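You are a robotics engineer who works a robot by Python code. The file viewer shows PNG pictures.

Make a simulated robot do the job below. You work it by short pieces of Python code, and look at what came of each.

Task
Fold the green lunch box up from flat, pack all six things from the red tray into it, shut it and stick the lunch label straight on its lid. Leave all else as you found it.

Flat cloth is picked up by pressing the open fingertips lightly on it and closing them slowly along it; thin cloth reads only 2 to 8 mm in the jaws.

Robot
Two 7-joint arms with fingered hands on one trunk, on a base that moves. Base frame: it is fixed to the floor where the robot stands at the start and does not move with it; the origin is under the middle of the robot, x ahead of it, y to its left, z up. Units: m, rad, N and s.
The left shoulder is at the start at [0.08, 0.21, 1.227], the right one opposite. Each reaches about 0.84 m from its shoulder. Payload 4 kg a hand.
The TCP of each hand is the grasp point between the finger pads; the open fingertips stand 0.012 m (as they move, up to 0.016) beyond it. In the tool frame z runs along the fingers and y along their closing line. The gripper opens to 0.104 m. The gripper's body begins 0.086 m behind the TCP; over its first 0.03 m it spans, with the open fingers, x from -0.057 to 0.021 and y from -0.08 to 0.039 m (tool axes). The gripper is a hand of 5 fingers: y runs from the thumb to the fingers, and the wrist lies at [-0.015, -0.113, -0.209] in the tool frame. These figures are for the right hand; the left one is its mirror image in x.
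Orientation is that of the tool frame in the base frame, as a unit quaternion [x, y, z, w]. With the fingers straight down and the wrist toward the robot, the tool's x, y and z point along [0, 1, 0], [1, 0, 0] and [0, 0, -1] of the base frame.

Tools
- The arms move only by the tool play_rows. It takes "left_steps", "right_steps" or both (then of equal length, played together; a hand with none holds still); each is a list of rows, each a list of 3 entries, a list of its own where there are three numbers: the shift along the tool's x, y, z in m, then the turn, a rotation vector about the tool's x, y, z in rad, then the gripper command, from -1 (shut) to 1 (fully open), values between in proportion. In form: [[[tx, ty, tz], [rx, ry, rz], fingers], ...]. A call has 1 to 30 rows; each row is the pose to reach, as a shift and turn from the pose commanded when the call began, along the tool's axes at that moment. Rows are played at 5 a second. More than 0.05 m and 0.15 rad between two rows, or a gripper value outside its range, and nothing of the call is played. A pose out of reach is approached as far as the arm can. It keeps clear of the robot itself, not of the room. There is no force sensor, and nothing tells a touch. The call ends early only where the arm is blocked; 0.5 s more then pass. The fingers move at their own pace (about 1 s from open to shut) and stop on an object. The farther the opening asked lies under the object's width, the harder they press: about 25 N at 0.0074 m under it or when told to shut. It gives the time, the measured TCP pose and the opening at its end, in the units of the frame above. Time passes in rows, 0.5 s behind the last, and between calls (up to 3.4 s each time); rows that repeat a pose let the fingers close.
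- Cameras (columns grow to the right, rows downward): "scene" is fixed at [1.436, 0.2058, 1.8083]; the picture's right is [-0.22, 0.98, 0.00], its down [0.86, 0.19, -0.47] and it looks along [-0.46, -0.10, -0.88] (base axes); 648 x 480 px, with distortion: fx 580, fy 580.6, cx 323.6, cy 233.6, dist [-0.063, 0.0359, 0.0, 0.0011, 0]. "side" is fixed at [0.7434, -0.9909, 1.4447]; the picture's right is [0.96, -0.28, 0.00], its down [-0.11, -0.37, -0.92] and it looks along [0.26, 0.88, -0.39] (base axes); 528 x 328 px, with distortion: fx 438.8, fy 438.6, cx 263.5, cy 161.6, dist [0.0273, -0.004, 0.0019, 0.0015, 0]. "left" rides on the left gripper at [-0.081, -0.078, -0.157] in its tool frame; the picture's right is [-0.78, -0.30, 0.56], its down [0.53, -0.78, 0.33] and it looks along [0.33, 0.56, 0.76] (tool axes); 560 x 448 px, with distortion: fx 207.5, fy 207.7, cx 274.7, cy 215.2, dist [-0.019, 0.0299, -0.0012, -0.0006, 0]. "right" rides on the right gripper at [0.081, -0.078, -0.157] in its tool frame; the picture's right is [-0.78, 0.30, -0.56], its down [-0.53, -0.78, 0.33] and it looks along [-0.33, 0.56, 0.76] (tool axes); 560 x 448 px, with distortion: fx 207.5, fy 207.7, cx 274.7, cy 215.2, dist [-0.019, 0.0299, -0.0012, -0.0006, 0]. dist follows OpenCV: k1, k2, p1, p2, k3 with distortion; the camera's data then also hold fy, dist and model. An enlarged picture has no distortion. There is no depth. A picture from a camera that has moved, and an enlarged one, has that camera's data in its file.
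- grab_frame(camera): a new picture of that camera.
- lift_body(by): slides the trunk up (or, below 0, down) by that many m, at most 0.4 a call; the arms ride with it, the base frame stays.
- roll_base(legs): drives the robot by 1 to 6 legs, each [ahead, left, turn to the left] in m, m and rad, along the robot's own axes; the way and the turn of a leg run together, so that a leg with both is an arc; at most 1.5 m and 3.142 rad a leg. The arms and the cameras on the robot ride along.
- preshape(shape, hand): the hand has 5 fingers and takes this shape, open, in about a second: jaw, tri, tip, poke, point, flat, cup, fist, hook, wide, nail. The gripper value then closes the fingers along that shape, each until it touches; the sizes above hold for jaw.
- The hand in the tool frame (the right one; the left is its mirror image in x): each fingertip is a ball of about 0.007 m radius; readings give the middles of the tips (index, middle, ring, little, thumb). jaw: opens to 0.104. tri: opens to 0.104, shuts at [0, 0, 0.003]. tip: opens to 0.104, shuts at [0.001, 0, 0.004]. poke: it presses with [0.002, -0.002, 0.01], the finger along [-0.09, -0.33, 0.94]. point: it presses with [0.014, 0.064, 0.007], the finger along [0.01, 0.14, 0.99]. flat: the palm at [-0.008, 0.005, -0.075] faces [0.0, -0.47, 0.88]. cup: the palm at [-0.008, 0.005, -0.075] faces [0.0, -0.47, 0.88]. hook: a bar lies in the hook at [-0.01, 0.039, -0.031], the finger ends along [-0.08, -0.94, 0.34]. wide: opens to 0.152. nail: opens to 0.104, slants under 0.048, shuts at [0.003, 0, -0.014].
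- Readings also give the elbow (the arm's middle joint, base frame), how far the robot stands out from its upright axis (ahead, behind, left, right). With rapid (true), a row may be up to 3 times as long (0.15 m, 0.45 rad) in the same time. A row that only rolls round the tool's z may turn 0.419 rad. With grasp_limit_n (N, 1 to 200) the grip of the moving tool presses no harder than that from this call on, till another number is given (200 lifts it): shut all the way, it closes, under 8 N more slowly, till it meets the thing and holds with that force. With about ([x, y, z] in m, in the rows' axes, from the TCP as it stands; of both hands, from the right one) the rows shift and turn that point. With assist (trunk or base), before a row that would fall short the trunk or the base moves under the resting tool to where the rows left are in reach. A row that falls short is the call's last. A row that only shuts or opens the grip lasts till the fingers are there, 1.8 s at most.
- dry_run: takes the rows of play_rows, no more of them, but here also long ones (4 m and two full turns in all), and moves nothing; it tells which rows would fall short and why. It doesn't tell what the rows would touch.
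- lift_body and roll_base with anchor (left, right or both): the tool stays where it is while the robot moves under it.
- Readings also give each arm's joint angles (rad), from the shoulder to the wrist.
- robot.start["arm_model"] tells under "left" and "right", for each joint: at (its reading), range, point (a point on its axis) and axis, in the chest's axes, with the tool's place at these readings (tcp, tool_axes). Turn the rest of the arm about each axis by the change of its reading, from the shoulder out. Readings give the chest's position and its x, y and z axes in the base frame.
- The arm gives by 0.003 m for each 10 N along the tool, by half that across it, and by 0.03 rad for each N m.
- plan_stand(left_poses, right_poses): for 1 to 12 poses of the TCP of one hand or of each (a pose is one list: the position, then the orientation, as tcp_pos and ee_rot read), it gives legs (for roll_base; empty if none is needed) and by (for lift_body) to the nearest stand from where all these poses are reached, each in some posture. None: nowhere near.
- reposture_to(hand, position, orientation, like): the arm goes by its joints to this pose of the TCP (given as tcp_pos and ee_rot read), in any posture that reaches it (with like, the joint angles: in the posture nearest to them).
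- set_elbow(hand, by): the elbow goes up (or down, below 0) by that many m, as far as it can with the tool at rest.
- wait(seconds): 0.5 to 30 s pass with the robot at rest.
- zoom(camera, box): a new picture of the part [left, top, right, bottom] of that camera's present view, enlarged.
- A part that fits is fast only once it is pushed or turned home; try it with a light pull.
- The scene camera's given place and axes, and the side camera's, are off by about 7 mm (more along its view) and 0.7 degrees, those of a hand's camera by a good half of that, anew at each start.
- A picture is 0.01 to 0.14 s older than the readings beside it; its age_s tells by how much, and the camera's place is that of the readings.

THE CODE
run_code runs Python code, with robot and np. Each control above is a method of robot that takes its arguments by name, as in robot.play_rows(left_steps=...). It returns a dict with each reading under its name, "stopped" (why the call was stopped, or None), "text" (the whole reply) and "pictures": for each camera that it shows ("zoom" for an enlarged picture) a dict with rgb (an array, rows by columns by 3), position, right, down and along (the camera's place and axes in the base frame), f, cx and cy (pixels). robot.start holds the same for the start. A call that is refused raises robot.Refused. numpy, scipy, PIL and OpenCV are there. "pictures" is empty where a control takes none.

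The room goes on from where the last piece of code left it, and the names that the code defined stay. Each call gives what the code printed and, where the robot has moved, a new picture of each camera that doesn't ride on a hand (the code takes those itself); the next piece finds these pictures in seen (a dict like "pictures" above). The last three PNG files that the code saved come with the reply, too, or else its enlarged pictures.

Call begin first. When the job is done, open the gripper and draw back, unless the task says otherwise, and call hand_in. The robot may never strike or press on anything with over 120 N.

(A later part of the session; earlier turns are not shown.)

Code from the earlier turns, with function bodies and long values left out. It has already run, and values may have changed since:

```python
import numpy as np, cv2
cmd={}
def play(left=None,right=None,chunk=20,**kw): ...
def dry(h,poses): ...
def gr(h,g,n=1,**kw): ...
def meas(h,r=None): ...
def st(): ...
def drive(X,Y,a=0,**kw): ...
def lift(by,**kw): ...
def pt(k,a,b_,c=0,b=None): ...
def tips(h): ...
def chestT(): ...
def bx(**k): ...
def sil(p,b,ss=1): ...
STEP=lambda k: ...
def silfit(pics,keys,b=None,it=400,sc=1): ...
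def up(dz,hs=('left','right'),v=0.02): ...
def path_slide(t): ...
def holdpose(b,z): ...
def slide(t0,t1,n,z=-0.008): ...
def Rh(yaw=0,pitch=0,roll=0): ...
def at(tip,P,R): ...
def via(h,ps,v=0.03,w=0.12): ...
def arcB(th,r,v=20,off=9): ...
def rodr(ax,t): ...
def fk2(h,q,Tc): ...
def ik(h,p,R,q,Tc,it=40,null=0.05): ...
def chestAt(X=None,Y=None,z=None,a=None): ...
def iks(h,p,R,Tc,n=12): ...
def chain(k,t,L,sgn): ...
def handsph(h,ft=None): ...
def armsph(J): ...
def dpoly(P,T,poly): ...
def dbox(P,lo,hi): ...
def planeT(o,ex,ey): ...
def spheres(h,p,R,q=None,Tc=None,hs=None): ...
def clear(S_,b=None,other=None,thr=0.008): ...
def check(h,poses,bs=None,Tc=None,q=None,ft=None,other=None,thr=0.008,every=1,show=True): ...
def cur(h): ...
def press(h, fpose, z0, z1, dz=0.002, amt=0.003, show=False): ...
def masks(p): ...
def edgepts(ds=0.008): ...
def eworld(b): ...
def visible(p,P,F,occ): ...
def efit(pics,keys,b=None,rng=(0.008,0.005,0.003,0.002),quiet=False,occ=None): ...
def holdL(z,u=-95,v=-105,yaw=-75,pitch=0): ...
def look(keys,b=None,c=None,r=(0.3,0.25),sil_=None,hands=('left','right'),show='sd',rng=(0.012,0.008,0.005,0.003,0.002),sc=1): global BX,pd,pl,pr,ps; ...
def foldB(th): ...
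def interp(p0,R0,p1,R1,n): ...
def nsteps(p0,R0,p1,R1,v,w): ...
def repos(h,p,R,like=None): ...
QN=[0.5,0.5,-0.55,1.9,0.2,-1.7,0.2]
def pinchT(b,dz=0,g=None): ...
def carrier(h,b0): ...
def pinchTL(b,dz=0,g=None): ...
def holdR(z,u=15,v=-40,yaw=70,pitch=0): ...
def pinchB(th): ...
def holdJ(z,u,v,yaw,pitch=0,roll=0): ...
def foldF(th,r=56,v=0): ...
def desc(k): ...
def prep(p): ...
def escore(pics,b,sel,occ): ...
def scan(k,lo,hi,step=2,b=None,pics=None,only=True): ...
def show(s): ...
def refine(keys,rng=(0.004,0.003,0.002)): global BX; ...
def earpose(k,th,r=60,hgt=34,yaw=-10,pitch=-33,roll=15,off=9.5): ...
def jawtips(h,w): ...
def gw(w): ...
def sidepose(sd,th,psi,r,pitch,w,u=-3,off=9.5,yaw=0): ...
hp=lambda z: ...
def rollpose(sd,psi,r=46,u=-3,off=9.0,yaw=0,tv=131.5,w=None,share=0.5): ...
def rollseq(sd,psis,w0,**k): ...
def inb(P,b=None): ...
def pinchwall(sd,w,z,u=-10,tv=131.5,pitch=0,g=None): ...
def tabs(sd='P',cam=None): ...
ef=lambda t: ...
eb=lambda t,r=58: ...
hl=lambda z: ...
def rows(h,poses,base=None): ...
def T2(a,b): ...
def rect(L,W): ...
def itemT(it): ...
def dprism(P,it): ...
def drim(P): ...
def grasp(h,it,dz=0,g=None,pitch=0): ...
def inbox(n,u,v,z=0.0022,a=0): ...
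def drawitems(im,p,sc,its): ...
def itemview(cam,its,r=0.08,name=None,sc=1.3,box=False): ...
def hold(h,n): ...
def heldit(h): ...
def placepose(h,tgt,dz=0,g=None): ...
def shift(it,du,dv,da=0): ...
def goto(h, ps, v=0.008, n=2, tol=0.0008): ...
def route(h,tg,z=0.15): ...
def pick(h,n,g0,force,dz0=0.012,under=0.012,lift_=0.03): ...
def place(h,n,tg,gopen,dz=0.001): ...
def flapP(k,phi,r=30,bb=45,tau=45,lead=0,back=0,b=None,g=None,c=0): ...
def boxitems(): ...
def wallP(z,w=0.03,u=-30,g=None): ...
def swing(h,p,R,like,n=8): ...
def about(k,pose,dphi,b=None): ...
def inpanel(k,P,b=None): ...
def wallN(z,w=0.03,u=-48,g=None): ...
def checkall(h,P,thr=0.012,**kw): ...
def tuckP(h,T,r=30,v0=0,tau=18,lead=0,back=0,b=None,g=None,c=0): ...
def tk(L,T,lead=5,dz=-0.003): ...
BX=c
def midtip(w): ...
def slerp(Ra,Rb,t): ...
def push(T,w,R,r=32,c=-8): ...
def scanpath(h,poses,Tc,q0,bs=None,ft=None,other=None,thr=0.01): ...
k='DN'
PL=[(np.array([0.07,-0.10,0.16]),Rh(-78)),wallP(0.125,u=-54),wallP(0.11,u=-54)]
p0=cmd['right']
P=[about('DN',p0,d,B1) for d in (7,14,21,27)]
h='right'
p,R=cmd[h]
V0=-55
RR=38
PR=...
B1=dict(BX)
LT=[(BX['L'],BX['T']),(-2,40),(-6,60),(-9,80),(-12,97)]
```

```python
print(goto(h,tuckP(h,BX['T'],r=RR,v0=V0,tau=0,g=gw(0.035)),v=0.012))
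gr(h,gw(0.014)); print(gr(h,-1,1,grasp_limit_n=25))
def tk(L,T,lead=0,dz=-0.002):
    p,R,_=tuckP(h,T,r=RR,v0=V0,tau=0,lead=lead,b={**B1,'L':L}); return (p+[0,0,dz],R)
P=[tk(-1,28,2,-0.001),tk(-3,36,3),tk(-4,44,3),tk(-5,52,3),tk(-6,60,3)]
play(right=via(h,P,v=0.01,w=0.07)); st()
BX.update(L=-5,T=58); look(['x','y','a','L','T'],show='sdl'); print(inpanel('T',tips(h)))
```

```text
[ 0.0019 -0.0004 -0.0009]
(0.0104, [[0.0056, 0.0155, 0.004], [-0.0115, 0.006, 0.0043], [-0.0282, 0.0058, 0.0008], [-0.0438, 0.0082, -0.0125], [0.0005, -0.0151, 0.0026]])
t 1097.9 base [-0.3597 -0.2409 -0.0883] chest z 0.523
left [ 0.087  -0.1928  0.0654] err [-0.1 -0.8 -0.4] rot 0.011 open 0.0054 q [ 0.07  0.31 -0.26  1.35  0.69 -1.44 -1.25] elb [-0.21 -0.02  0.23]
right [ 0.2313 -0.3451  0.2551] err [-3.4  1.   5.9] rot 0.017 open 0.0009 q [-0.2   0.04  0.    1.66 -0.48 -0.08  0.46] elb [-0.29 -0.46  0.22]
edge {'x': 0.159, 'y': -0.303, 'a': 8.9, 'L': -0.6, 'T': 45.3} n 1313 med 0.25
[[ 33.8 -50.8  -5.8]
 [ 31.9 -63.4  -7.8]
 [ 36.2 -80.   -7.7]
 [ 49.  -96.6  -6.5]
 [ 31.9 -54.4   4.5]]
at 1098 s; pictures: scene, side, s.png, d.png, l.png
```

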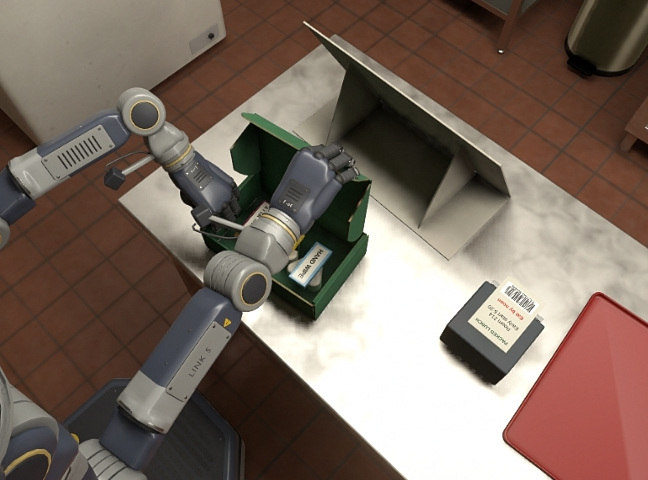

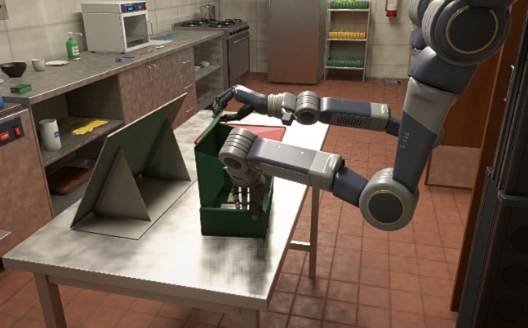

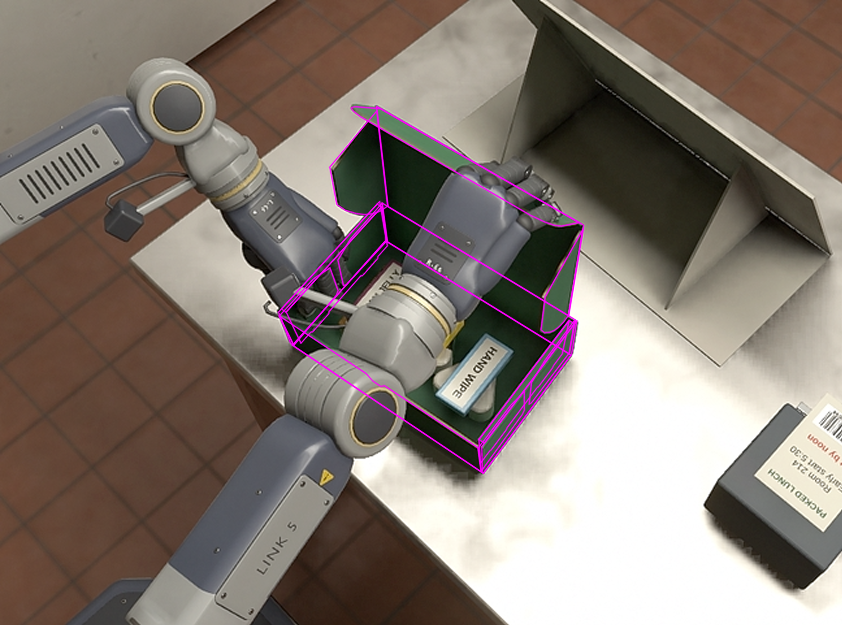

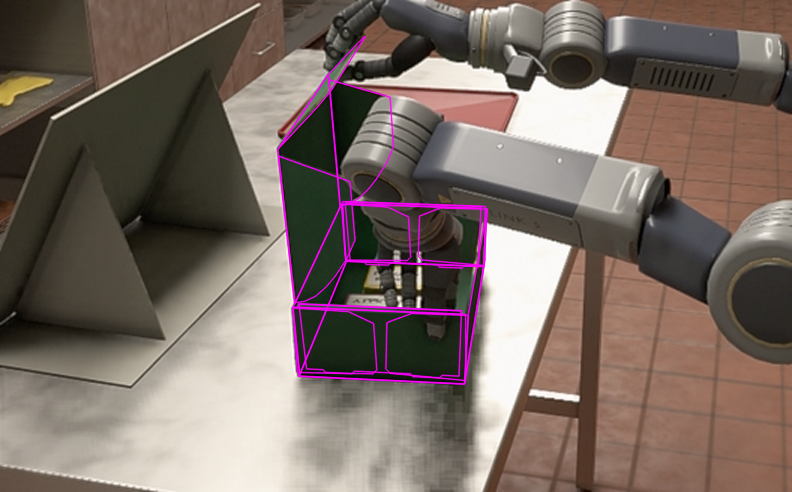

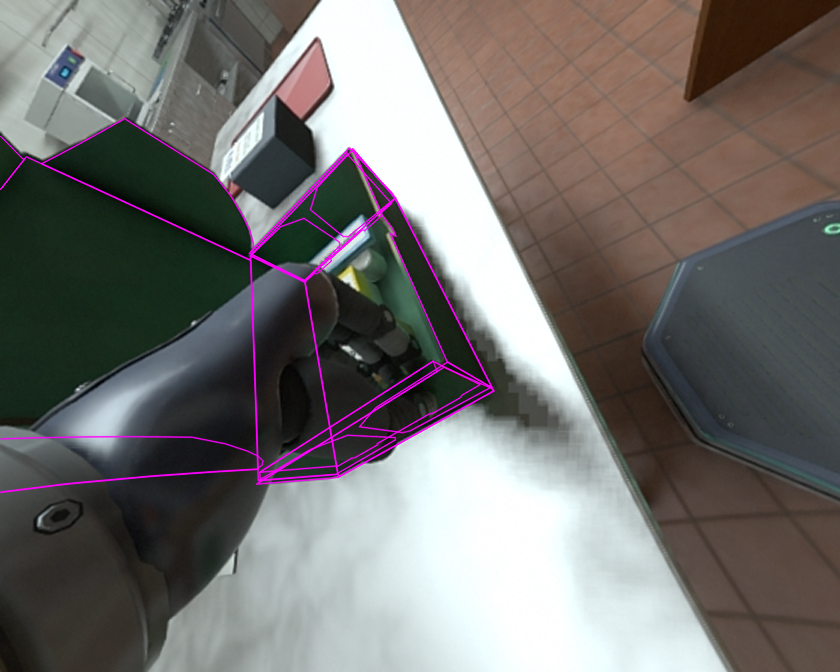

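```python
B1=dict(BX); off=cmd[h][0]-meas(h)[0]; RR=32; print(off)
def tk(L,T,lead=0,o=1):
    p,R,_=tuckP(h,T,r=RR,v0=-54,tau=0,lead=lead,c=-1,b={**B1,'L':L}); return (p+off*o,R)
print(tk(B1['L'],B1['T'],11)[0]-cmd[h][0])
P=[tk(-3,53,10),tk(-5,61,9),tk(-7,68,8),tk(-9,75,7)]
play(right=via(h,P,v=0.01,w=0.07)); st()
BX.update(L=-8,T=73); look(['x','y','a','L','T'],show='sd'); print(inpanel('T',tips(h)))
```

```text
[ 0.0034 -0.001  -0.0059]
[-0.0014 -0.0015 -0.0017]
t 1100.1 base [-0.3598 -0.2408 -0.0883] chest z 0.522
left [ 0.0868 -0.1927  0.0654] err [-0.3 -0.7 -0.4] rot 0.008 open 0.0059 q [ 0.07  0.31 -0.26  1.35  0.69 -1.44 -1.25] elb [-0.21 -0.02  0.23]
right [ 0.246  -0.3443  0.2407] err [-1.9  1.   5.9] rot 0.012 open 0.0011 q [-1.    0.12  0.92  1.35 -0.24  0.48  0.14] elb [-0.28 -0.42  0.22]
edge {'x': 0.1594, 'y': -0.3032, 'a': 9.1, 'L': -8.9, 'T': 77.3} n 1304 med 0.27
[[ 31.5 -47.2  -8. ]
 [ 30.3 -62.7  -7.6]
 [ 34.5 -82.6  -8.2]
 [ 47.  -96.3  -7.8]
 [ 31.1 -54.5   3.9]]
at 1100 s; pictures: scene, side, s.png, d.png
```

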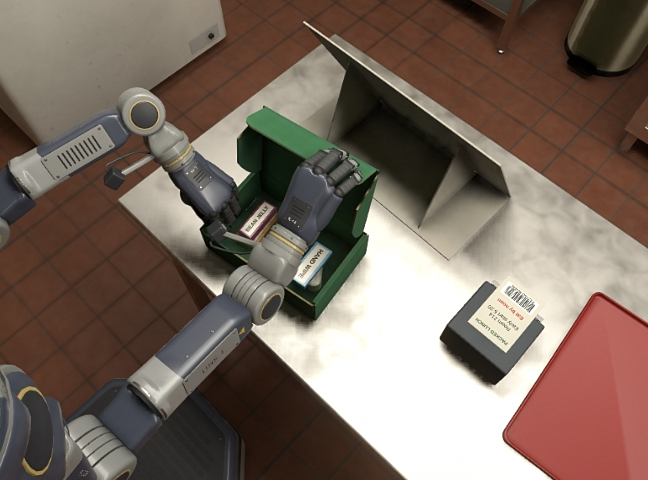

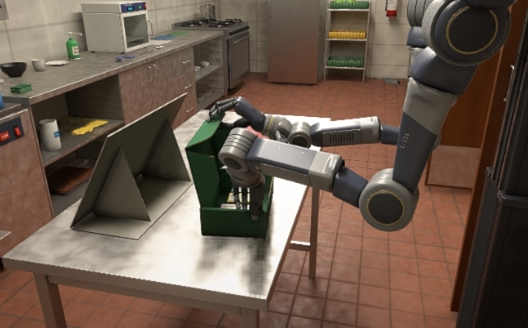

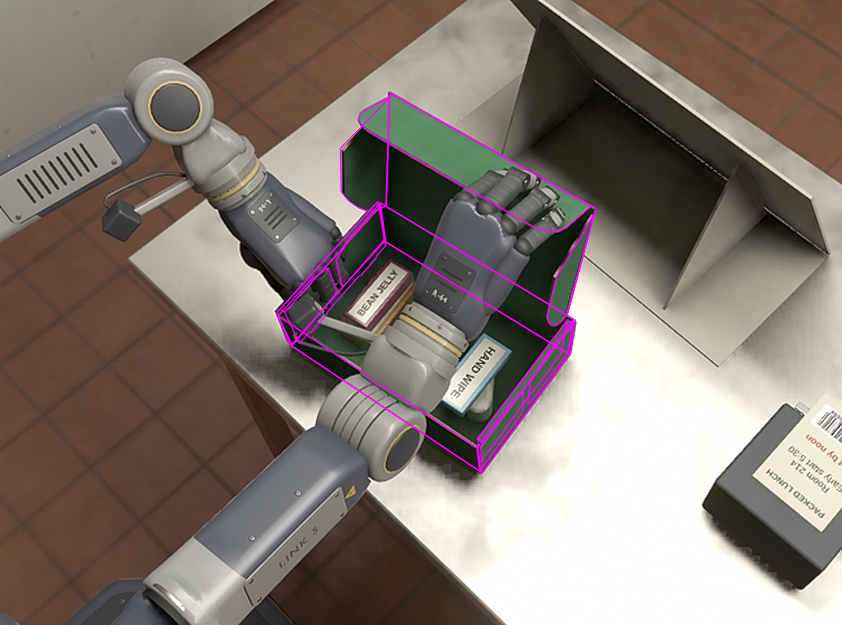

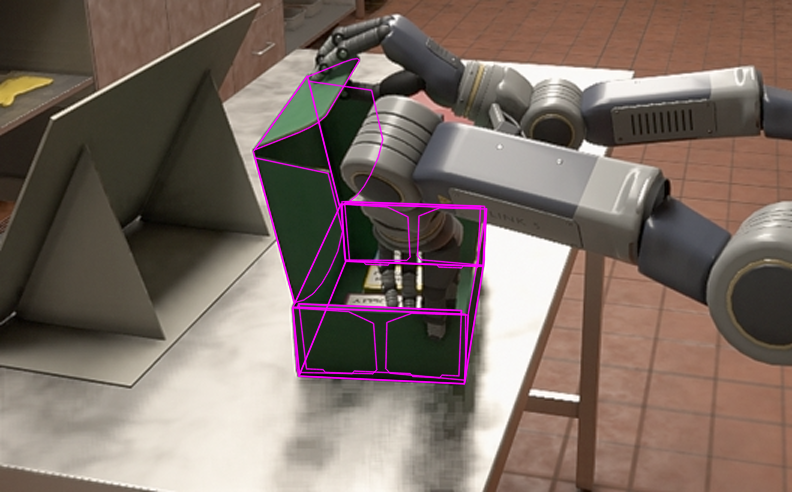

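```python
B1=dict(BX); RR=31
P=[tk(-11,84,4),tk(-12,91,1),tk(-13,97,-2)]
check(h,P,bs=[bx(L=l,T=t) for l,t in ((-11,84),(-12,91),(-13,97))],other=cur('left'),thr=0.02)
play(right=via(h,P,v=0.01,w=0.07)); st()
BX.update(L=-13,T=98); look(['x','y','a','L','T'],show='d'); print(inpanel('T',tips(h)))
```

```text
0 [ 0.253 -0.344  0.23 ]  q [-0.9  0.2  0.9  1.2 -0.3  0.6  0.2] elb [-0.27 -0.41  0.23] {'index-L': 18, 'middle-L': 17, 'thumb-L': 18, 'index-T': -7, 'middle-T': -8, 'ring-T': -7, 'little-T': -8, 'thumb-T': 1}
1 [ 0.255 -0.344  0.226]  q [-0.9  0.2  0.9  1.1 -0.3  0.8  0.2] elb [-0.26 -0.4   0.23] {'index-L': 18, 'middle-L': 17, 'thumb-L': 18, 'little-DN': 18, 'index-T': -8, 'middle-T': -8, 'ring-T': -8, 'little-T': -7, 'thumb-T': 2}
2 [ 0.257 -0.344  0.222]  q [-0.8  0.3  0.9  1.1 -0.4  0.8  0.2] elb [-0.25 -0.4   0.23] {'index-L': 18, 'middle-L': 17, 'thumb-L': 18, 'little-DN': 15, 'index-T': -8, 'middle-T': -9, 'ring-T': -8, 'little-T': -7, 'thumb-T': 2}
t 1101.2 base [-0.3597 -0.2409 -0.0883] chest z 0.522
left [ 0.0865 -0.1933  0.0643] err [-0.6 -1.3 -1.5] rot 0.008 open 0.0059 q [ 0.07  0.31 -0.26  1.35  0.69 -1.44 -1.25] elb [-0.21 -0.02  0.23]
right [ 0.2547 -0.343   0.2283] err [-1.8  0.9  5.9] rot 0.019 open 0.001 q [-0.85  0.24  0.9   1.09 -0.36  0.83  0.17] elb [-0.25 -0.39  0.23]
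edge {'x': 0.1594, 'y': -0.3031, 'a': 9.1, 'L': -13.7, 'T': 99.6} n 1310 med 0.29
[[ 31.2 -47.5  -7.8]
 [ 30.3 -62.8  -7.4]
 [ 33.8 -81.4  -8.3]
 [ 47.7 -96.5  -7.7]
 [ 32.8 -54.5   4.7]]
at 1101 s; pictures: scene, side, d.png
```

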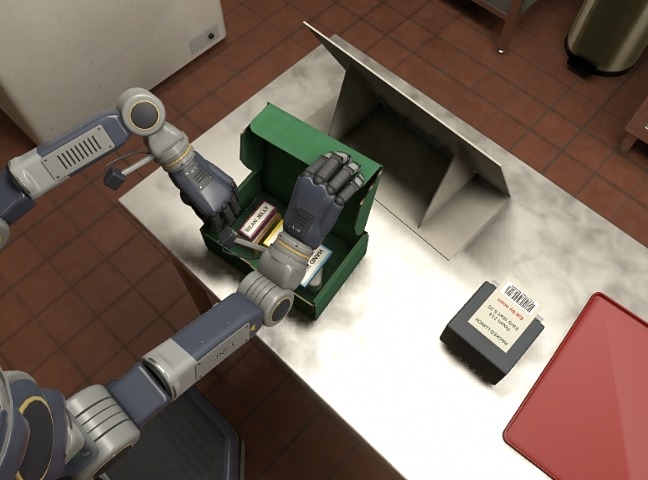

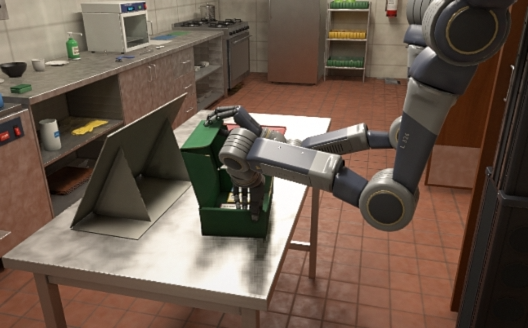

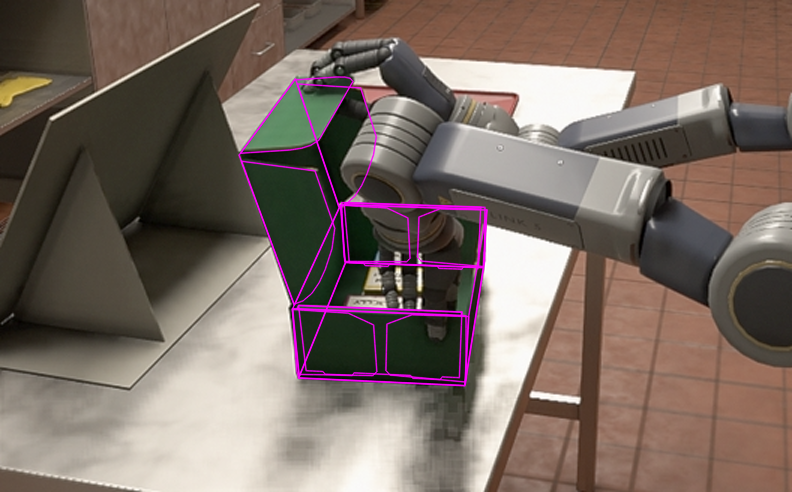

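```python
P=[tk(-10,86,0,0.7),tk(-6,74,0,0.35),tk(-2,62,0,0)]
play(right=via(h,P,v=0.01,w=0.08)); gr(h,gw(0.035))
p,R=cmd[h]; play(right=via(h,[(p-R[:,2]*0.07,R)],v=0.02))
gr('left',gw(0.03)); play(left=via('left',[wallP(0.12,u=-56)],v=0.015))
PL=[(np.array([0.06,-0.09,0.16]),Rh(-78))]; checkall('left',PL); play(left=via('left',PL,v=0.025))
BX.update(L=-2,T=62); look(['x','y','a','L','T','DP','DN','B','F'],show='sdr'); boxitems(); st()
```

```text
left rows 6 ikerr 0.000 margin 0.19 q [ 0.4  0.3 -0.3  1.7  0.8 -1.8 -1.2] {}
edge {'x': 0.1596, 'y': -0.3023, 'a': 9.7, 'L': 1.4, 'T': 64.6, 'DP': 87.0, 'DN': 85.0, 'B': 86.0, 'F': 86.6} n 1628 med 0.29
t 1112.4 base [-0.3598 -0.2408 -0.0883] chest z 0.522
left [ 0.0592 -0.0916  0.159 ] err [-0.8 -1.6 -1. ] rot 0.006 open 0.028 q [ 0.28  0.3  -0.14  1.69  0.72 -1.85 -1.25] elb [-0.22 -0.01  0.23]
right [ 0.1708 -0.3565  0.2813] err [ 0.3 -0.4 -1.4] rot 0.003 open 0.0362 q [ 0.34 -0.19 -0.46  1.89  0.72 -0.08 -0.8 ] elb [-0.35 -0.44  0.23]
at 1112 s; pictures: scene, side, s.png, d.png, r.png
```

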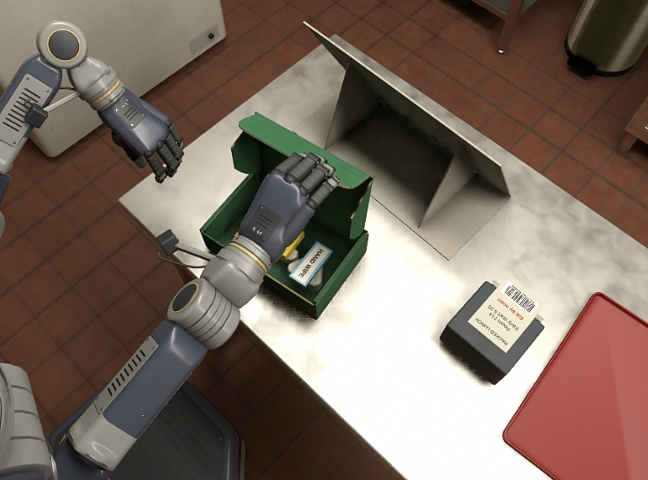

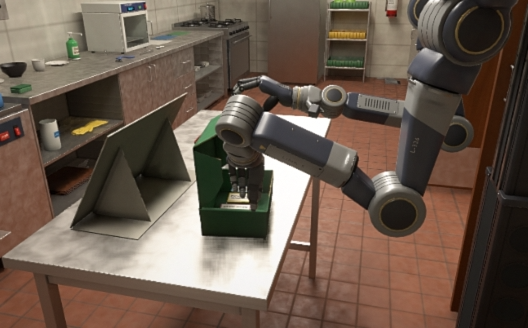

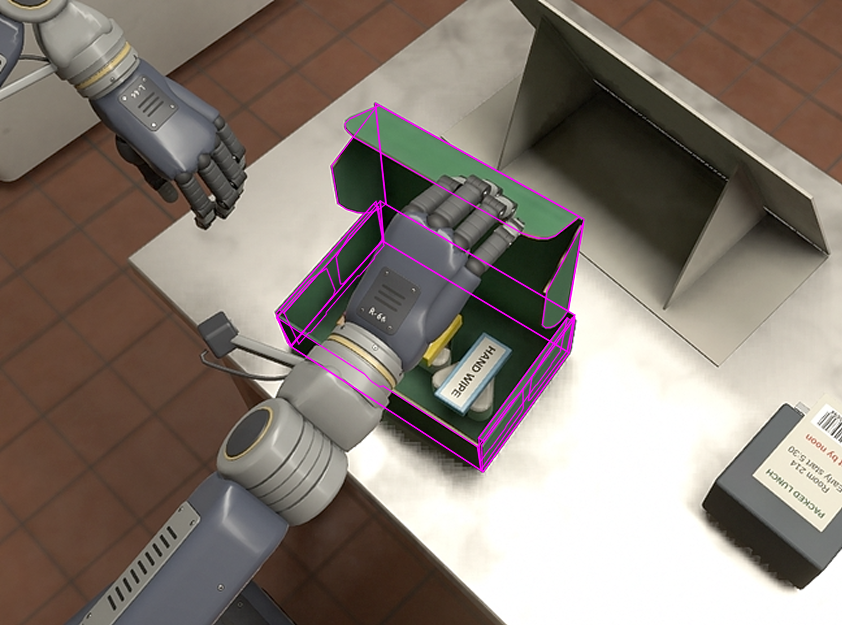

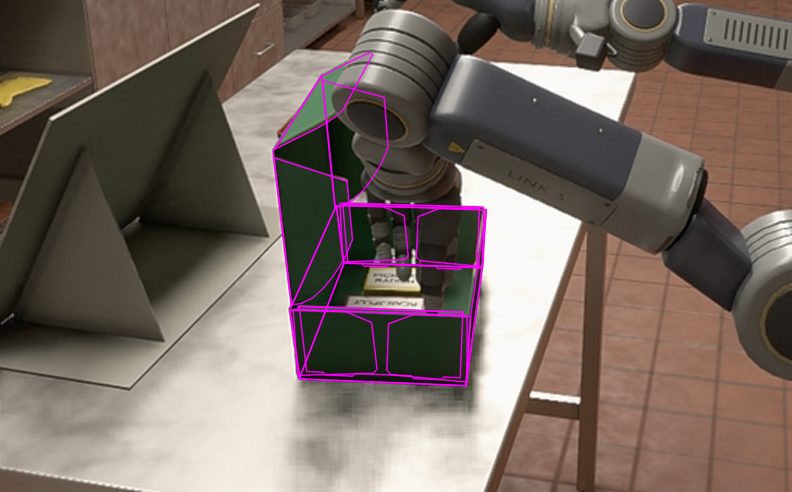

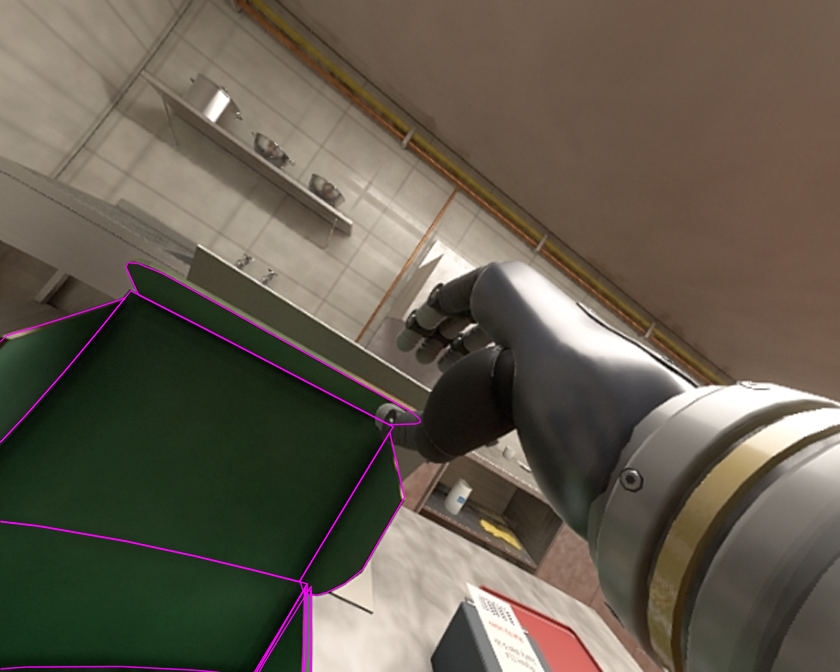

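```python
def Rbox(pitch,b=None): return Rh((b or BX)['a'],pitch)
def lidfing(L,d,pitch,w,v=8,gap=0,b=None):
    b={**(b or BX),'L':L}; p,R=at([-0.011,0.007+w/2,0.004],pt('L',154-d,v-11,-8.5-gap,b=b),Rbox(pitch,b)); return (p,R,gw(w))
def straddle(L,T,r=42,w=0.058,v=8,gapf=0,gapt=0,b=None):
    b={**(b or BX),'L':L,'T':T}; Pt=pt('T',r,v,-8.5-gapt,b=b); D=w+0.014
    ds=np.arange(5,100,0.25); Pf=np.array([pt('L',154-d,v,-8.5-gapf,b=b) for d in (5,100)]); Pf=Pf[0]+(ds[:,None]-5)/95*(Pf[1]-Pf[0])
    i=np.argmin(np.abs(np.linalg.norm(Pf-Pt,axis=1)-D)); y=Pf[i]-Pt; pitch=np.degrees(np.arcsin(y[2]/np.linalg.norm(y)))
    p,R=at([0,-D/2,0.003],Pt,Rbox(pitch,b)); return (p,R,gw(w)),ds[i],pitch
def blockP(z=0.04,u=100,v=25,yaw=-90,g=-1):
    P=pt('base',u,v); P[2]=z; p,R=at([-0.006,0.007,0.004],P,Rh(BX['a']+yaw)); return (p,R,g)
for L,T in ((55,65),(60,65),(60,80),(60,95),(62,100),(68,100),(72,99)):
    s,d,pi=straddle(L,T); b=bx(L=L,T=T); print(L,T,'d',d,'pitch',round(pi,1),'tip',inb(pt('T',67,0,b=b)),'thumb',inb(s[0]+s[1]@[0,-0.036,0.003]))
for X,Y,z in ((-0.30,-0.27,0.48),(-0.27,-0.30,0.5)):
    Tc=chestAt(X=X,Y=Y,z=z); print(X,Y,z)
    qL=check('left',[blockP(0.15),blockP()],bs=bx(L=60),Tc=Tc,q=np.array([0.3,0.6,-0.5,1.1,0.9,-1.5,-1.4]),ft=jawtips('left',0.0),thr=0.012)
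    oL=spheres('left',*blockP()[:2],qL,Tc,handsph('left',jawtips('left',0.0)))
    Ls=[1,15,30,45,58]
    q=check('right',[lidfing(L,20,0,0.104) for L in Ls],bs=[bx(L=L) for L in Ls],Tc=Tc,q=np.array(QN),ft=jawtips('right',0.104),thr=0.012)
    LT=((60,65),(60,85),(62,100),(70,100))
    q=check('right',[straddle(*a)[0] for a in LT],bs=[bx(L=a[0],T=a[1]) for a in LT],Tc=Tc,q=q,ft=jawtips('right',0.058),thr=0.012,other=oL)
    q=check('right',[lidfing(L,35,25,0.095) for L in (70,93)],bs=[bx(L=70,T=95),bx(L=93,T=85)],Tc=Tc,q=q,ft=jawtips('right',0.095),thr=0.012,other=oL)
```

```text
55 65 d 32.25 pitch -2.3 tip [-95.9   0.  141. ] thumb [-77.1   8.  159.6]
60 65 d 32.25 pitch 2.7 tip [-101.1    0.   125.1] thumb [-84.    8.  145.3]
60 80 d 37.75 pitch 8.2 tip [-90.2   0.  111.4] thumb [-78.9   8.  135.3]
60 95 d 46.0 pitch 11.2 tip [-76.1   0.  101. ] thumb [-71.4   8.  127. ]
62 100 d 49.5 pitch 13.4 tip [-71.6   0.   93. ] thumb [-70.2   8.  119.3]
68 100 d 49.5 pitch 19.4 tip [-72.8   0.   76.6] thumb [-74.1   8.  103. ]
72 99 d 48.75 pitch 23.4 tip [-73.8   0.   65.9] thumb [-76.5   8.   92.2]
-0.3 -0.27 0.48
0 [ 0.259 -0.253  0.154]  q [ 0.1  0.8 -0.5  1.1  0.9 -1.5 -1. ] elb [-0.01 -0.03  0.27] {}
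1 [ 0.259 -0.253  0.044]  q [ 0.1  0.8 -0.5  0.8  0.9 -1.2 -1.2] elb [-0.03 -0.04  0.25] {'index-B': 6, 'thumb-B': 9, 'index-L': 6, 'thumb-L': 9}
0 [ 0.198 -0.288  0.211]  q [ 0.1  0.6 -0.7  1.7  0.1 -1.7  0.5] elb [-0.06 -0.5   0.23] {'index-L': -9, 'middle-L': -1, 'ring-L': -2, 'little-L': -2, 'index-T': -9, 'middle-T': 2, 'ring-T': -2, 'little-T': -2}
1 [ 0.166 -0.293  0.211]  q [ 0.1  0.6 -0.8  1.9  0.1 -1.7  0.6] elb [-0.08 -0.51  0.22] {'index-L': -6, 'middle-L': -1, 'ring-L': 0, 'little-L': 3, 'index-T': -6, 'middle-T': 7, 'ring-T': 3, 'little-T': 3}
2 [ 0.133 -0.299  0.202]  q [ 0.1  0.5 -0.8  2.   0.  -1.7  0.6] elb [-0.11 -0.51  0.21] {'index-L': -1, 'middle-L': -1, 'ring-L': 1, 'little-L': 9, 'index-T': 0, 'middle-T': 10, 'ring-T': 8, 'little-T': 9}
3 [ 0.103 -0.304  0.184]  q [ 0.2  0.3 -0.9  2.1 -0.1 -1.7  0.5] elb [-0.15 -0.51  0.19] {'index-L': 0, 'middle-L': -1, 'ring-L': 2, 'index-T': 5, 'ring-T': 11}
4 [ 0.081 -0.308  0.163]  q [ 0.2  0.1 -0.9  2.1 -0.2 -1.6  0.5] elb [-0.2  -0.5   0.18] {'index-L': 0, 'middle-L': -1, 'ring-L': 3, 'index-T': 9}
0 [ 0.111 -0.303  0.15 ]  q [ 0.2  0.2 -0.9  2.  -0.2 -1.5  0.5] elb [-0.19 -0.5   0.18] {'index-L': -1, 'middle-L': -2, 'ring-L': 2, 'thumb-T': 0}
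1 [ 0.117 -0.301  0.141]  q [ 0.3  0.  -0.9  2.  -0.3 -1.3  0.4] elb [-0.24 -0.49  0.18] {'index-L': -1, 'middle-L': -2, 'ring-L': 2, 'thumb-T': 0}
2 [ 0.123 -0.3    0.131]  q [ 0.3 -0.1 -0.9  2.  -0.4 -1.1  0.4] elb [-0.27 -0.48  0.18] {'index-L': -1, 'middle-L': -2, 'ring-L': 1, 'thumb-T': 0}
3 [ 0.116 -0.302  0.113]  q [ 0.3 -0.3 -0.8  2.  -0.5 -0.7  0.3] elb [-0.33 -0.46  0.2 ] {'index-L': -1, 'middle-L': -2, 'ring-L': 1, 'thumb-T': 0}
0 [ 0.087 -0.307  0.11 ]  q [ 0.3 -0.5 -0.7  2.  -0.6 -0.5  0.3] elb [-0.38 -0.45  0.23] {'index-L': 0, 'middle-L': -1, 'ring-L': 2}
1 [ 0.074 -0.309  0.065]  q [ 0.3 -0.6 -0.6  1.9 -0.7 -0.3  0.4] elb [-0.4  -0.44  0.24] {'index-L': 0, 'middle-L': -1, 'ring-L': 3}
-0.27 -0.3 0.5
0 [ 0.259 -0.253  0.154]  q [ 0.2  0.7 -0.5  1.2  0.9 -1.5 -1. ] elb [-0.01 -0.05  0.26] {}
1 [ 0.259 -0.253  0.044]  q [ 0.2  0.6 -0.5  1.   0.9 -1.3 -1.2] elb [-0.03 -0.05  0.25] {'index-B': 6, 'thumb-B': 9, 'index-L': 6, 'thumb-L': 9}
0 [ 0.198 -0.288  0.211]  q [ 0.   0.6 -0.8  1.8  0.  -1.7  0.6] elb [-0.04 -0.52  0.24] {'index-L': -9, 'middle-L': -1, 'ring-L': -2, 'little-L': -2, 'index-T': -9, 'middle-T': 2, 'ring-T': -2, 'little-T': -2}
1 [ 0.166 -0.293  0.211]  q [ 0.   0.5 -0.8  1.9 -0.  -1.7  0.7] elb [-0.06 -0.53  0.23] {'index-L': -6, 'middle-L': -1, 'ring-L': 0, 'little-L': 3, 'index-T': -6, 'middle-T': 7, 'ring-T': 3, 'little-T': 3}
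2 [ 0.133 -0.299  0.202]  q [ 0.1  0.4 -0.9  2.  -0.1 -1.7  0.6] elb [-0.09 -0.53  0.22] {'index-L': -1, 'middle-L': -1, 'ring-L': 1, 'little-L': 9, 'index-T': 0, 'middle-T': 10, 'ring-T': 8, 'little-T': 9}
3 [ 0.103 -0.304  0.184]  q [ 0.1  0.2 -0.9  2.1 -0.2 -1.7  0.6] elb [-0.14 -0.53  0.21] {'index-L': 0, 'middle-L': -1, 'ring-L': 2, 'index-T': 5, 'ring-T': 11}
4 [ 0.081 -0.308  0.163]  q [ 0.1  0.1 -1.   2.1 -0.3 -1.6  0.6] elb [-0.19 -0.53  0.2 ] {'index-L': 0, 'middle-L': -1, 'ring-L': 3, 'index-T': 9}
0 [ 0.111 -0.303  0.15 ]  q [ 0.2  0.1 -0.9  2.  -0.3 -1.5  0.6] elb [-0.18 -0.53  0.2 ] {'index-L': -1, 'middle-L': -2, 'ring-L': 2, 'thumb-T': 0}
1 [ 0.117 -0.301  0.141]  q [ 0.2 -0.1 -0.9  2.  -0.5 -1.2  0.5] elb [-0.23 -0.52  0.2 ] {'index-L': -1, 'middle-L': -2, 'ring-L': 2, 'thumb-T': 0}
2 [ 0.123 -0.3    0.131]  q [ 0.2 -0.2 -0.9  2.  -0.6 -1.1  0.5] elb [-0.26 -0.51  0.21] {'index-L': -1, 'middle-L': -2, 'ring-L': 1, 'thumb-T': 0}
3 [ 0.116 -0.302  0.113]  q [ 0.2 -0.4 -0.8  1.9 -0.8 -0.7  0.6] elb [-0.32 -0.5   0.23] {'index-L': -1, 'middle-L': -2, 'ring-L': 1, 'thumb-T': 0}
0 [ 0.087 -0.307  0.11 ]  q [ 0.2 -0.6 -0.7  1.9 -1.  -0.5  0.7] elb [-0.36 -0.49  0.25] {'index-L': 0, 'middle-L': -1, 'ring-L': 2}
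1 [ 0.074 -0.309  0.065]  q [ 0.2 -0.6 -0.7  1.8 -1.2 -0.3  0.9] elb [-0.38 -0.48  0.27] {'index-L': 0, 'middle-L': -1, 'ring-L': 3}
at 1112 s; pictures: none, as the robot has not moved
```

```python
PR=[(np.array([0.13,-0.34,0.36]),Rh(9,25),1.0)]; PL=[(np.array([0.10,0.0,0.22]),Rh(-75),-1)]
checkall('right',PR); checkall('left',PL)
play(right=via('right',PR,v=0.025),left=via('left',PL,v=0.025))
lift(-0.04); drive(-0.31,-0.26)
look(['x','y','a','L','T','DP','DN','B'],show='s'); boxitems()
p,R,g=lidfing(BX['L'],20,0,0.104,gap=18); PR=[(p+[0,0,0.085],R,g),(p+[0,0,0.04],R,g),(p,R,g)]
checkall('right',PR,ft=jawtips('right',0.104),other=cur('left')); st()
```

```text
right rows 5 ikerr 0.000 margin 0.06 q [ 1.8 -0.9 -1.8  2.2 -0.4 -1.3 -0.7] {}
left rows 6 ikerr 0.000 margin 0.12 q [ 0.8  0.7 -0.6  1.5  1.1 -1.8 -1.1] {}
base [-0.3096 -0.2607 -0.1456] [0.561, 0.27, 0.407, 0.296]
edge {'x': 0.1599, 'y': -0.3022, 'a': 9.8, 'L': -1.7, 'T': 67.0, 'DP': 85.1, 'DN': 85.9, 'B': 87.9} n 1612 med 0.36
right rows 10 ikerr 0.055 margin 0.02 q [ 1.8 -1.1 -1.7  1.7 -0.8 -1.2 -0.5] {'index-L': 5, 'index-T': 5}
t 1117.6 base [-0.3096 -0.2607 -0.1456] chest z 0.483
left [ 0.1509 -0.0188  0.1782] err [0. 0. 0.] rot 0.0 open 0.0 q [ 0.5   0.57 -0.17  1.55  0.84 -2.01 -1.25] elb [-0.11  0.02  0.22]
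right [ 0.1825 -0.3565  0.3191] err [0. 0. 0.] rot 0.0 open 0.103 q [ 1.84 -0.79 -1.93  2.21 -0.37 -1.34 -0.56] elb [-0.2  -0.26  0.26]
at 1118 s; pictures: scene, side, s.png
```

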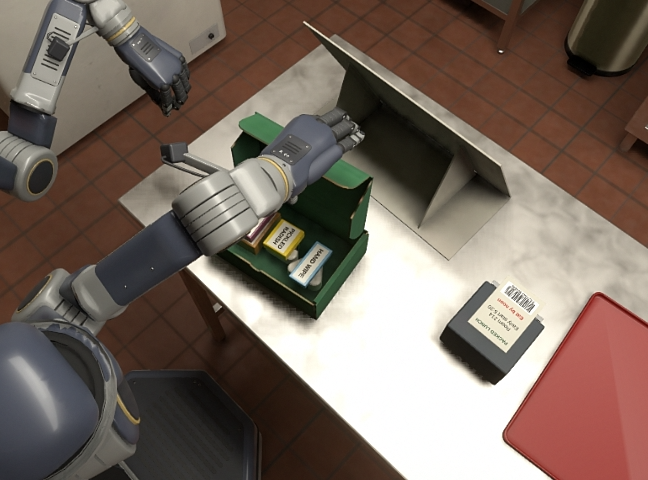

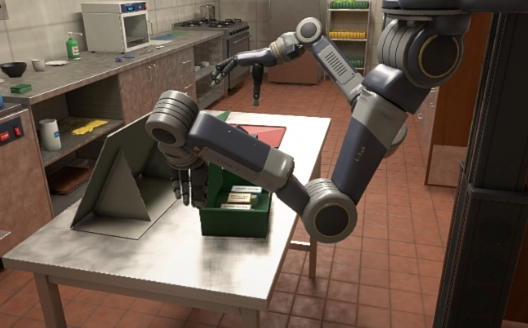

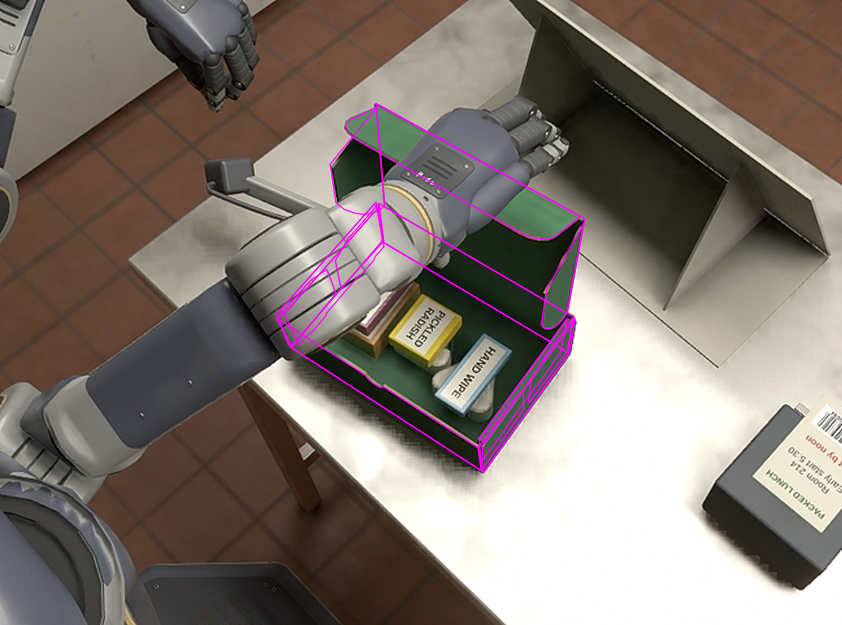

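```python
pT=np.array([0.14,-0.58,0.33]); RT=Rh(5,20)
print(dry('right',[(pT,RT)])[:300])
q1=swing('right',pT,RT,QN,n=10)
```

```text
right hand would fall short: row 1 (row 1: joint 1, 2 at its end (1 is at the shoulder); short by 0.19 m and 0.087 rad; another posture of the arm reaches the last pose; with assist the robot looks for a place from which the rows are in reach)
right fingertips at the last pose, as now bent (base fra
[ 0.89  0.52 -0.3   2.19  0.68 -1.7  -0.2 ] 9.002283565807997e-06
[ 0.18 -0.36  0.32] elb [-0.19 -0.26  0.27] {}
[ 0.15 -0.36  0.26] elb [-0.22 -0.29  0.24] {'index-T': 3, 'middle-T': 3, 'ring-T': 6}
[ 0.12 -0.38  0.21] elb [-0.24 -0.32  0.22] {}
[ 0.1  -0.41  0.17] elb [-0.25 -0.36  0.2 ] {}
[ 0.09 -0.45  0.16] elb [-0.26 -0.4   0.19] {}
[ 0.09 -0.49  0.16] elb [-0.25 -0.44  0.18] {}
[ 0.09 -0.53  0.18] elb [-0.24 -0.48  0.18] {}
[ 0.11 -0.56  0.22] elb [-0.22 -0.52  0.19] {}
[ 0.12 -0.57  0.27] elb [-0.19 -0.55  0.2 ] {}
[ 0.14 -0.58  0.33] elb [-0.15 -0.58  0.21] {}
at 1118 s; pictures: scene, side
```

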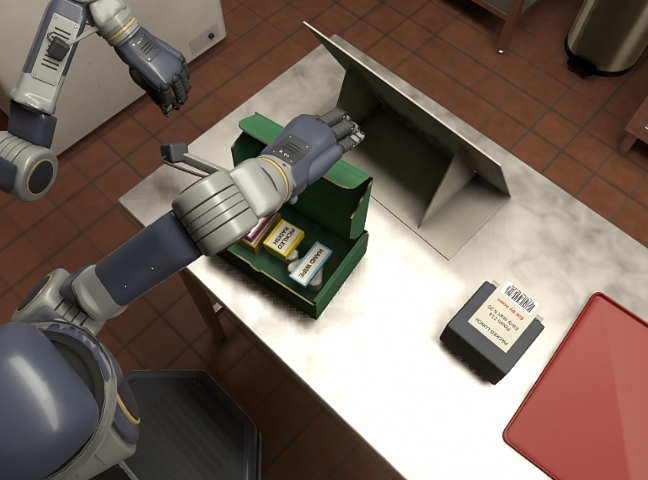

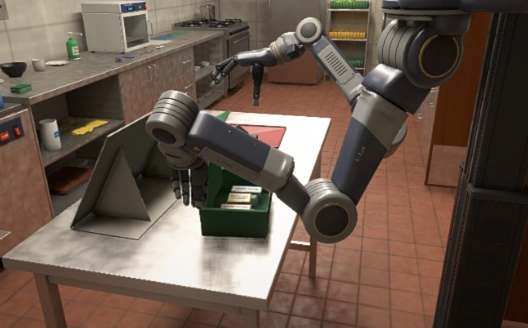

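```python
lift(0.18)
pT=np.array([0.16,-0.50,0.49]); RT=Rh(8,10)
q1=swing('right',pT,RT,QN,n=5)
try:
    r=repos('right',pT,RT,q1); st()
except Exception as e: print(e)
```

```text
[ 0.64  0.82 -0.43  2.1   0.6  -1.94  0.15] 0.00028284073588565793
[ 0.18 -0.36  0.45] elb [-0.19 -0.26  0.4 ] {}
[ 0.1  -0.37  0.31] elb [-0.25 -0.35  0.34] {}
[ 0.07 -0.46  0.28] elb [-0.25 -0.47  0.31] {}
[ 0.11 -0.52  0.35] elb [-0.18 -0.57  0.33] {}
[ 0.16 -0.5   0.49] elb [-0.07 -0.6   0.4 ] {}
it found no way there; nothing moved
at 1120 s; pictures: scene, side
```

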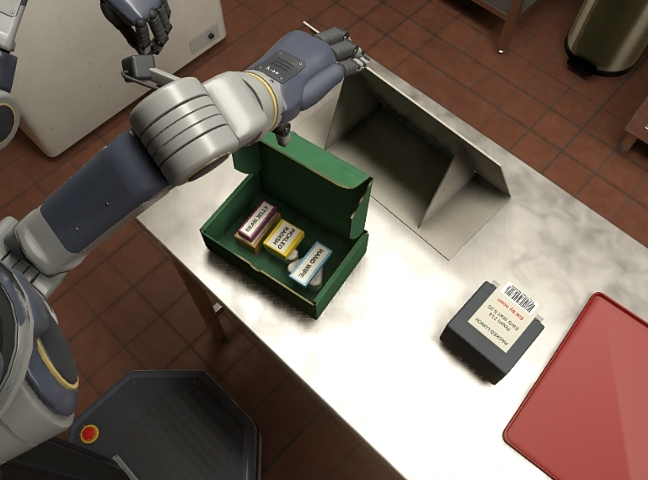

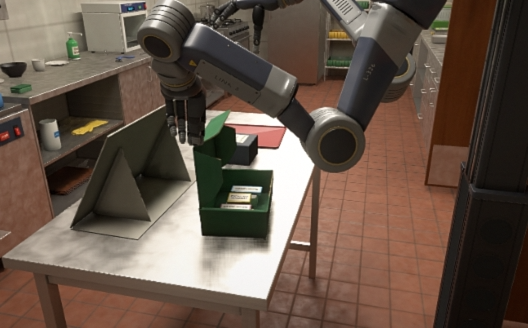

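```python
st()
pT=np.array([0.09,-0.50,0.28]); RT=Rh(8,5)
q1=swing('right',pT,RT,[0.7,0.2,-0.6,2.1,0.2,-1.7,0.1],n=7)
try:
    r=repos('right',pT,RT,q1); st()
except Exception as e: print(e)
```

```text
t 1119.8 base [-0.31   -0.2607 -0.1456] chest z 0.613
left [ 0.1507 -0.0184  0.3121] err [0. 0. 0.] rot 0.0 open 0.0 q [ 0.5   0.57 -0.17  1.55  0.84 -2.02 -1.25] elb [-0.11  0.02  0.35]
right [ 0.1813 -0.3563  0.4522] err [0. 0. 0.] rot 0.0 open 0.103 q [ 1.85 -0.8  -1.94  2.21 -0.38 -1.34 -0.56] elb [-0.19 -0.26  0.4 ]
[ 0.87 -0.12 -0.52  2.17  0.28 -1.42 -0.46] 0.00011524929242279784
[ 0.18 -0.36  0.45] elb [-0.19 -0.26  0.4 ] {}
[ 0.15 -0.35  0.38] elb [-0.23 -0.28  0.38] {}
[ 0.11 -0.36  0.33] elb [-0.26 -0.31  0.36] {}
[ 0.09 -0.39  0.29] elb [-0.28 -0.34  0.35] {}
[ 0.08 -0.43  0.27] elb [-0.29 -0.37  0.33] {}
[ 0.08 -0.46  0.26] elb [-0.29 -0.41  0.32] {}
[ 0.09 -0.5   0.28] elb [-0.27 -0.44  0.32] {}
t 1123.3 base [-0.3099 -0.2607 -0.1456] chest z 0.615
left [ 0.1486 -0.0186  0.3128] err [0. 0. 0.] rot 0.0 open 0.0 q [ 0.5   0.57 -0.17  1.54  0.84 -2.01 -1.25] elb [-0.11  0.02  0.35]
right [ 0.0896 -0.4997  0.2795] err [0. 0. 0.] rot 0.0 open 0.103 q [ 0.85 -0.13 -0.5   2.18  0.28 -1.41 -0.47] elb [-0.27 -0.43  0.32]
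at 1123 s; pictures: scene, side
```

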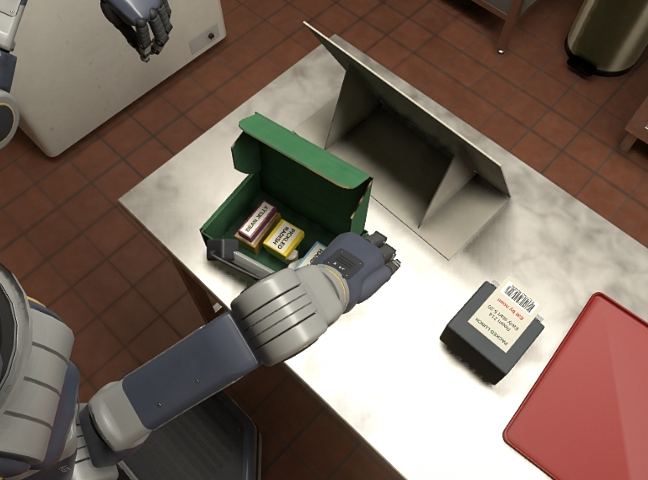

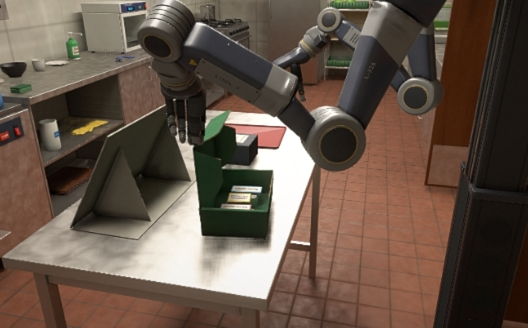

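```python
h='right'; p,R,g=lidfing(BX['L'],20,0,0.104,gap=18)
PR=[(np.array([0.17,-0.45,0.40]),R,g),(p+[0,0,0.205],R,g)]
checkall(h,PR,other=cur('left')); play(right=via(h,PR,v=0.03)); st()
lift(-0.125)
look(['x','y','a','L','T','DP','DN','B'],show=''); boxitems()
p,R,g=lidfing(BX['L'],18,0,0.104,gap=20); PR=[(p+[0,0,0.06],R,g),(p,R,g)]
checkall(h,PR,other=cur('left'),ft=jawtips(h,0.104)); play(right=via(h,PR,v=0.015)); st()
look(['x','y','a','L','T'],show='sdr')
```

```text
right rows 17 ikerr 0.000 margin 0.20 q [ 0.2  1.  -1.   1.7  0.5 -1.7  0.7] {}
t 1126.7 base [-0.31   -0.2607 -0.1456] chest z 0.614
left [ 0.1487 -0.0181  0.3127] err [ 0.1  0.5 -0.1] rot 0.0 open 0.0 q [ 0.5   0.57 -0.17  1.55  0.84 -2.01 -1.25] elb [-0.11  0.02  0.35]
right [ 0.2175 -0.2857  0.414 ] err [ 1.6 -1.3 -0.6] rot 0.003 open 0.103 q [ 0.04  0.86 -0.64  1.7   0.24 -1.79  0.53] elb [-0.01 -0.49  0.41]
edge {'x': 0.1599, 'y': -0.3016, 'a': 9.7, 'L': 2.0, 'T': 64.8, 'DP': 86.2, 'DN': 85.7, 'B': 85.7} n 1653 med 0.33
right rows 4 ikerr 0.000 margin 0.26 q [ 0.1  0.7 -0.7  1.7  0.2 -1.6  0.5] {'index-L': 8, 'index-T': 8}
t 1130.5 base [-0.3099 -0.2607 -0.1456] chest z 0.489
left [ 0.1486 -0.0183  0.1865] err [ 0.3  0.2 -1.3] rot 0.0 open 0.0 q [ 0.5   0.57 -0.17  1.55  0.84 -2.01 -1.25] elb [-0.11  0.03  0.23]
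right [ 0.2179 -0.2845  0.211 ] err [ 0.7 -0.8 -1.2] rot 0.001 open 0.103 q [ 0.09  0.67 -0.72  1.66  0.15 -1.58  0.52] elb [-0.06 -0.5   0.25]
edge {'x': 0.1598, 'y': -0.3018, 'a': 9.6, 'L': 2.0, 'T': 65.1} n 1622 med 0.37
at 1131 s; pictures: scene, side, s.png, d.png, r.png
```

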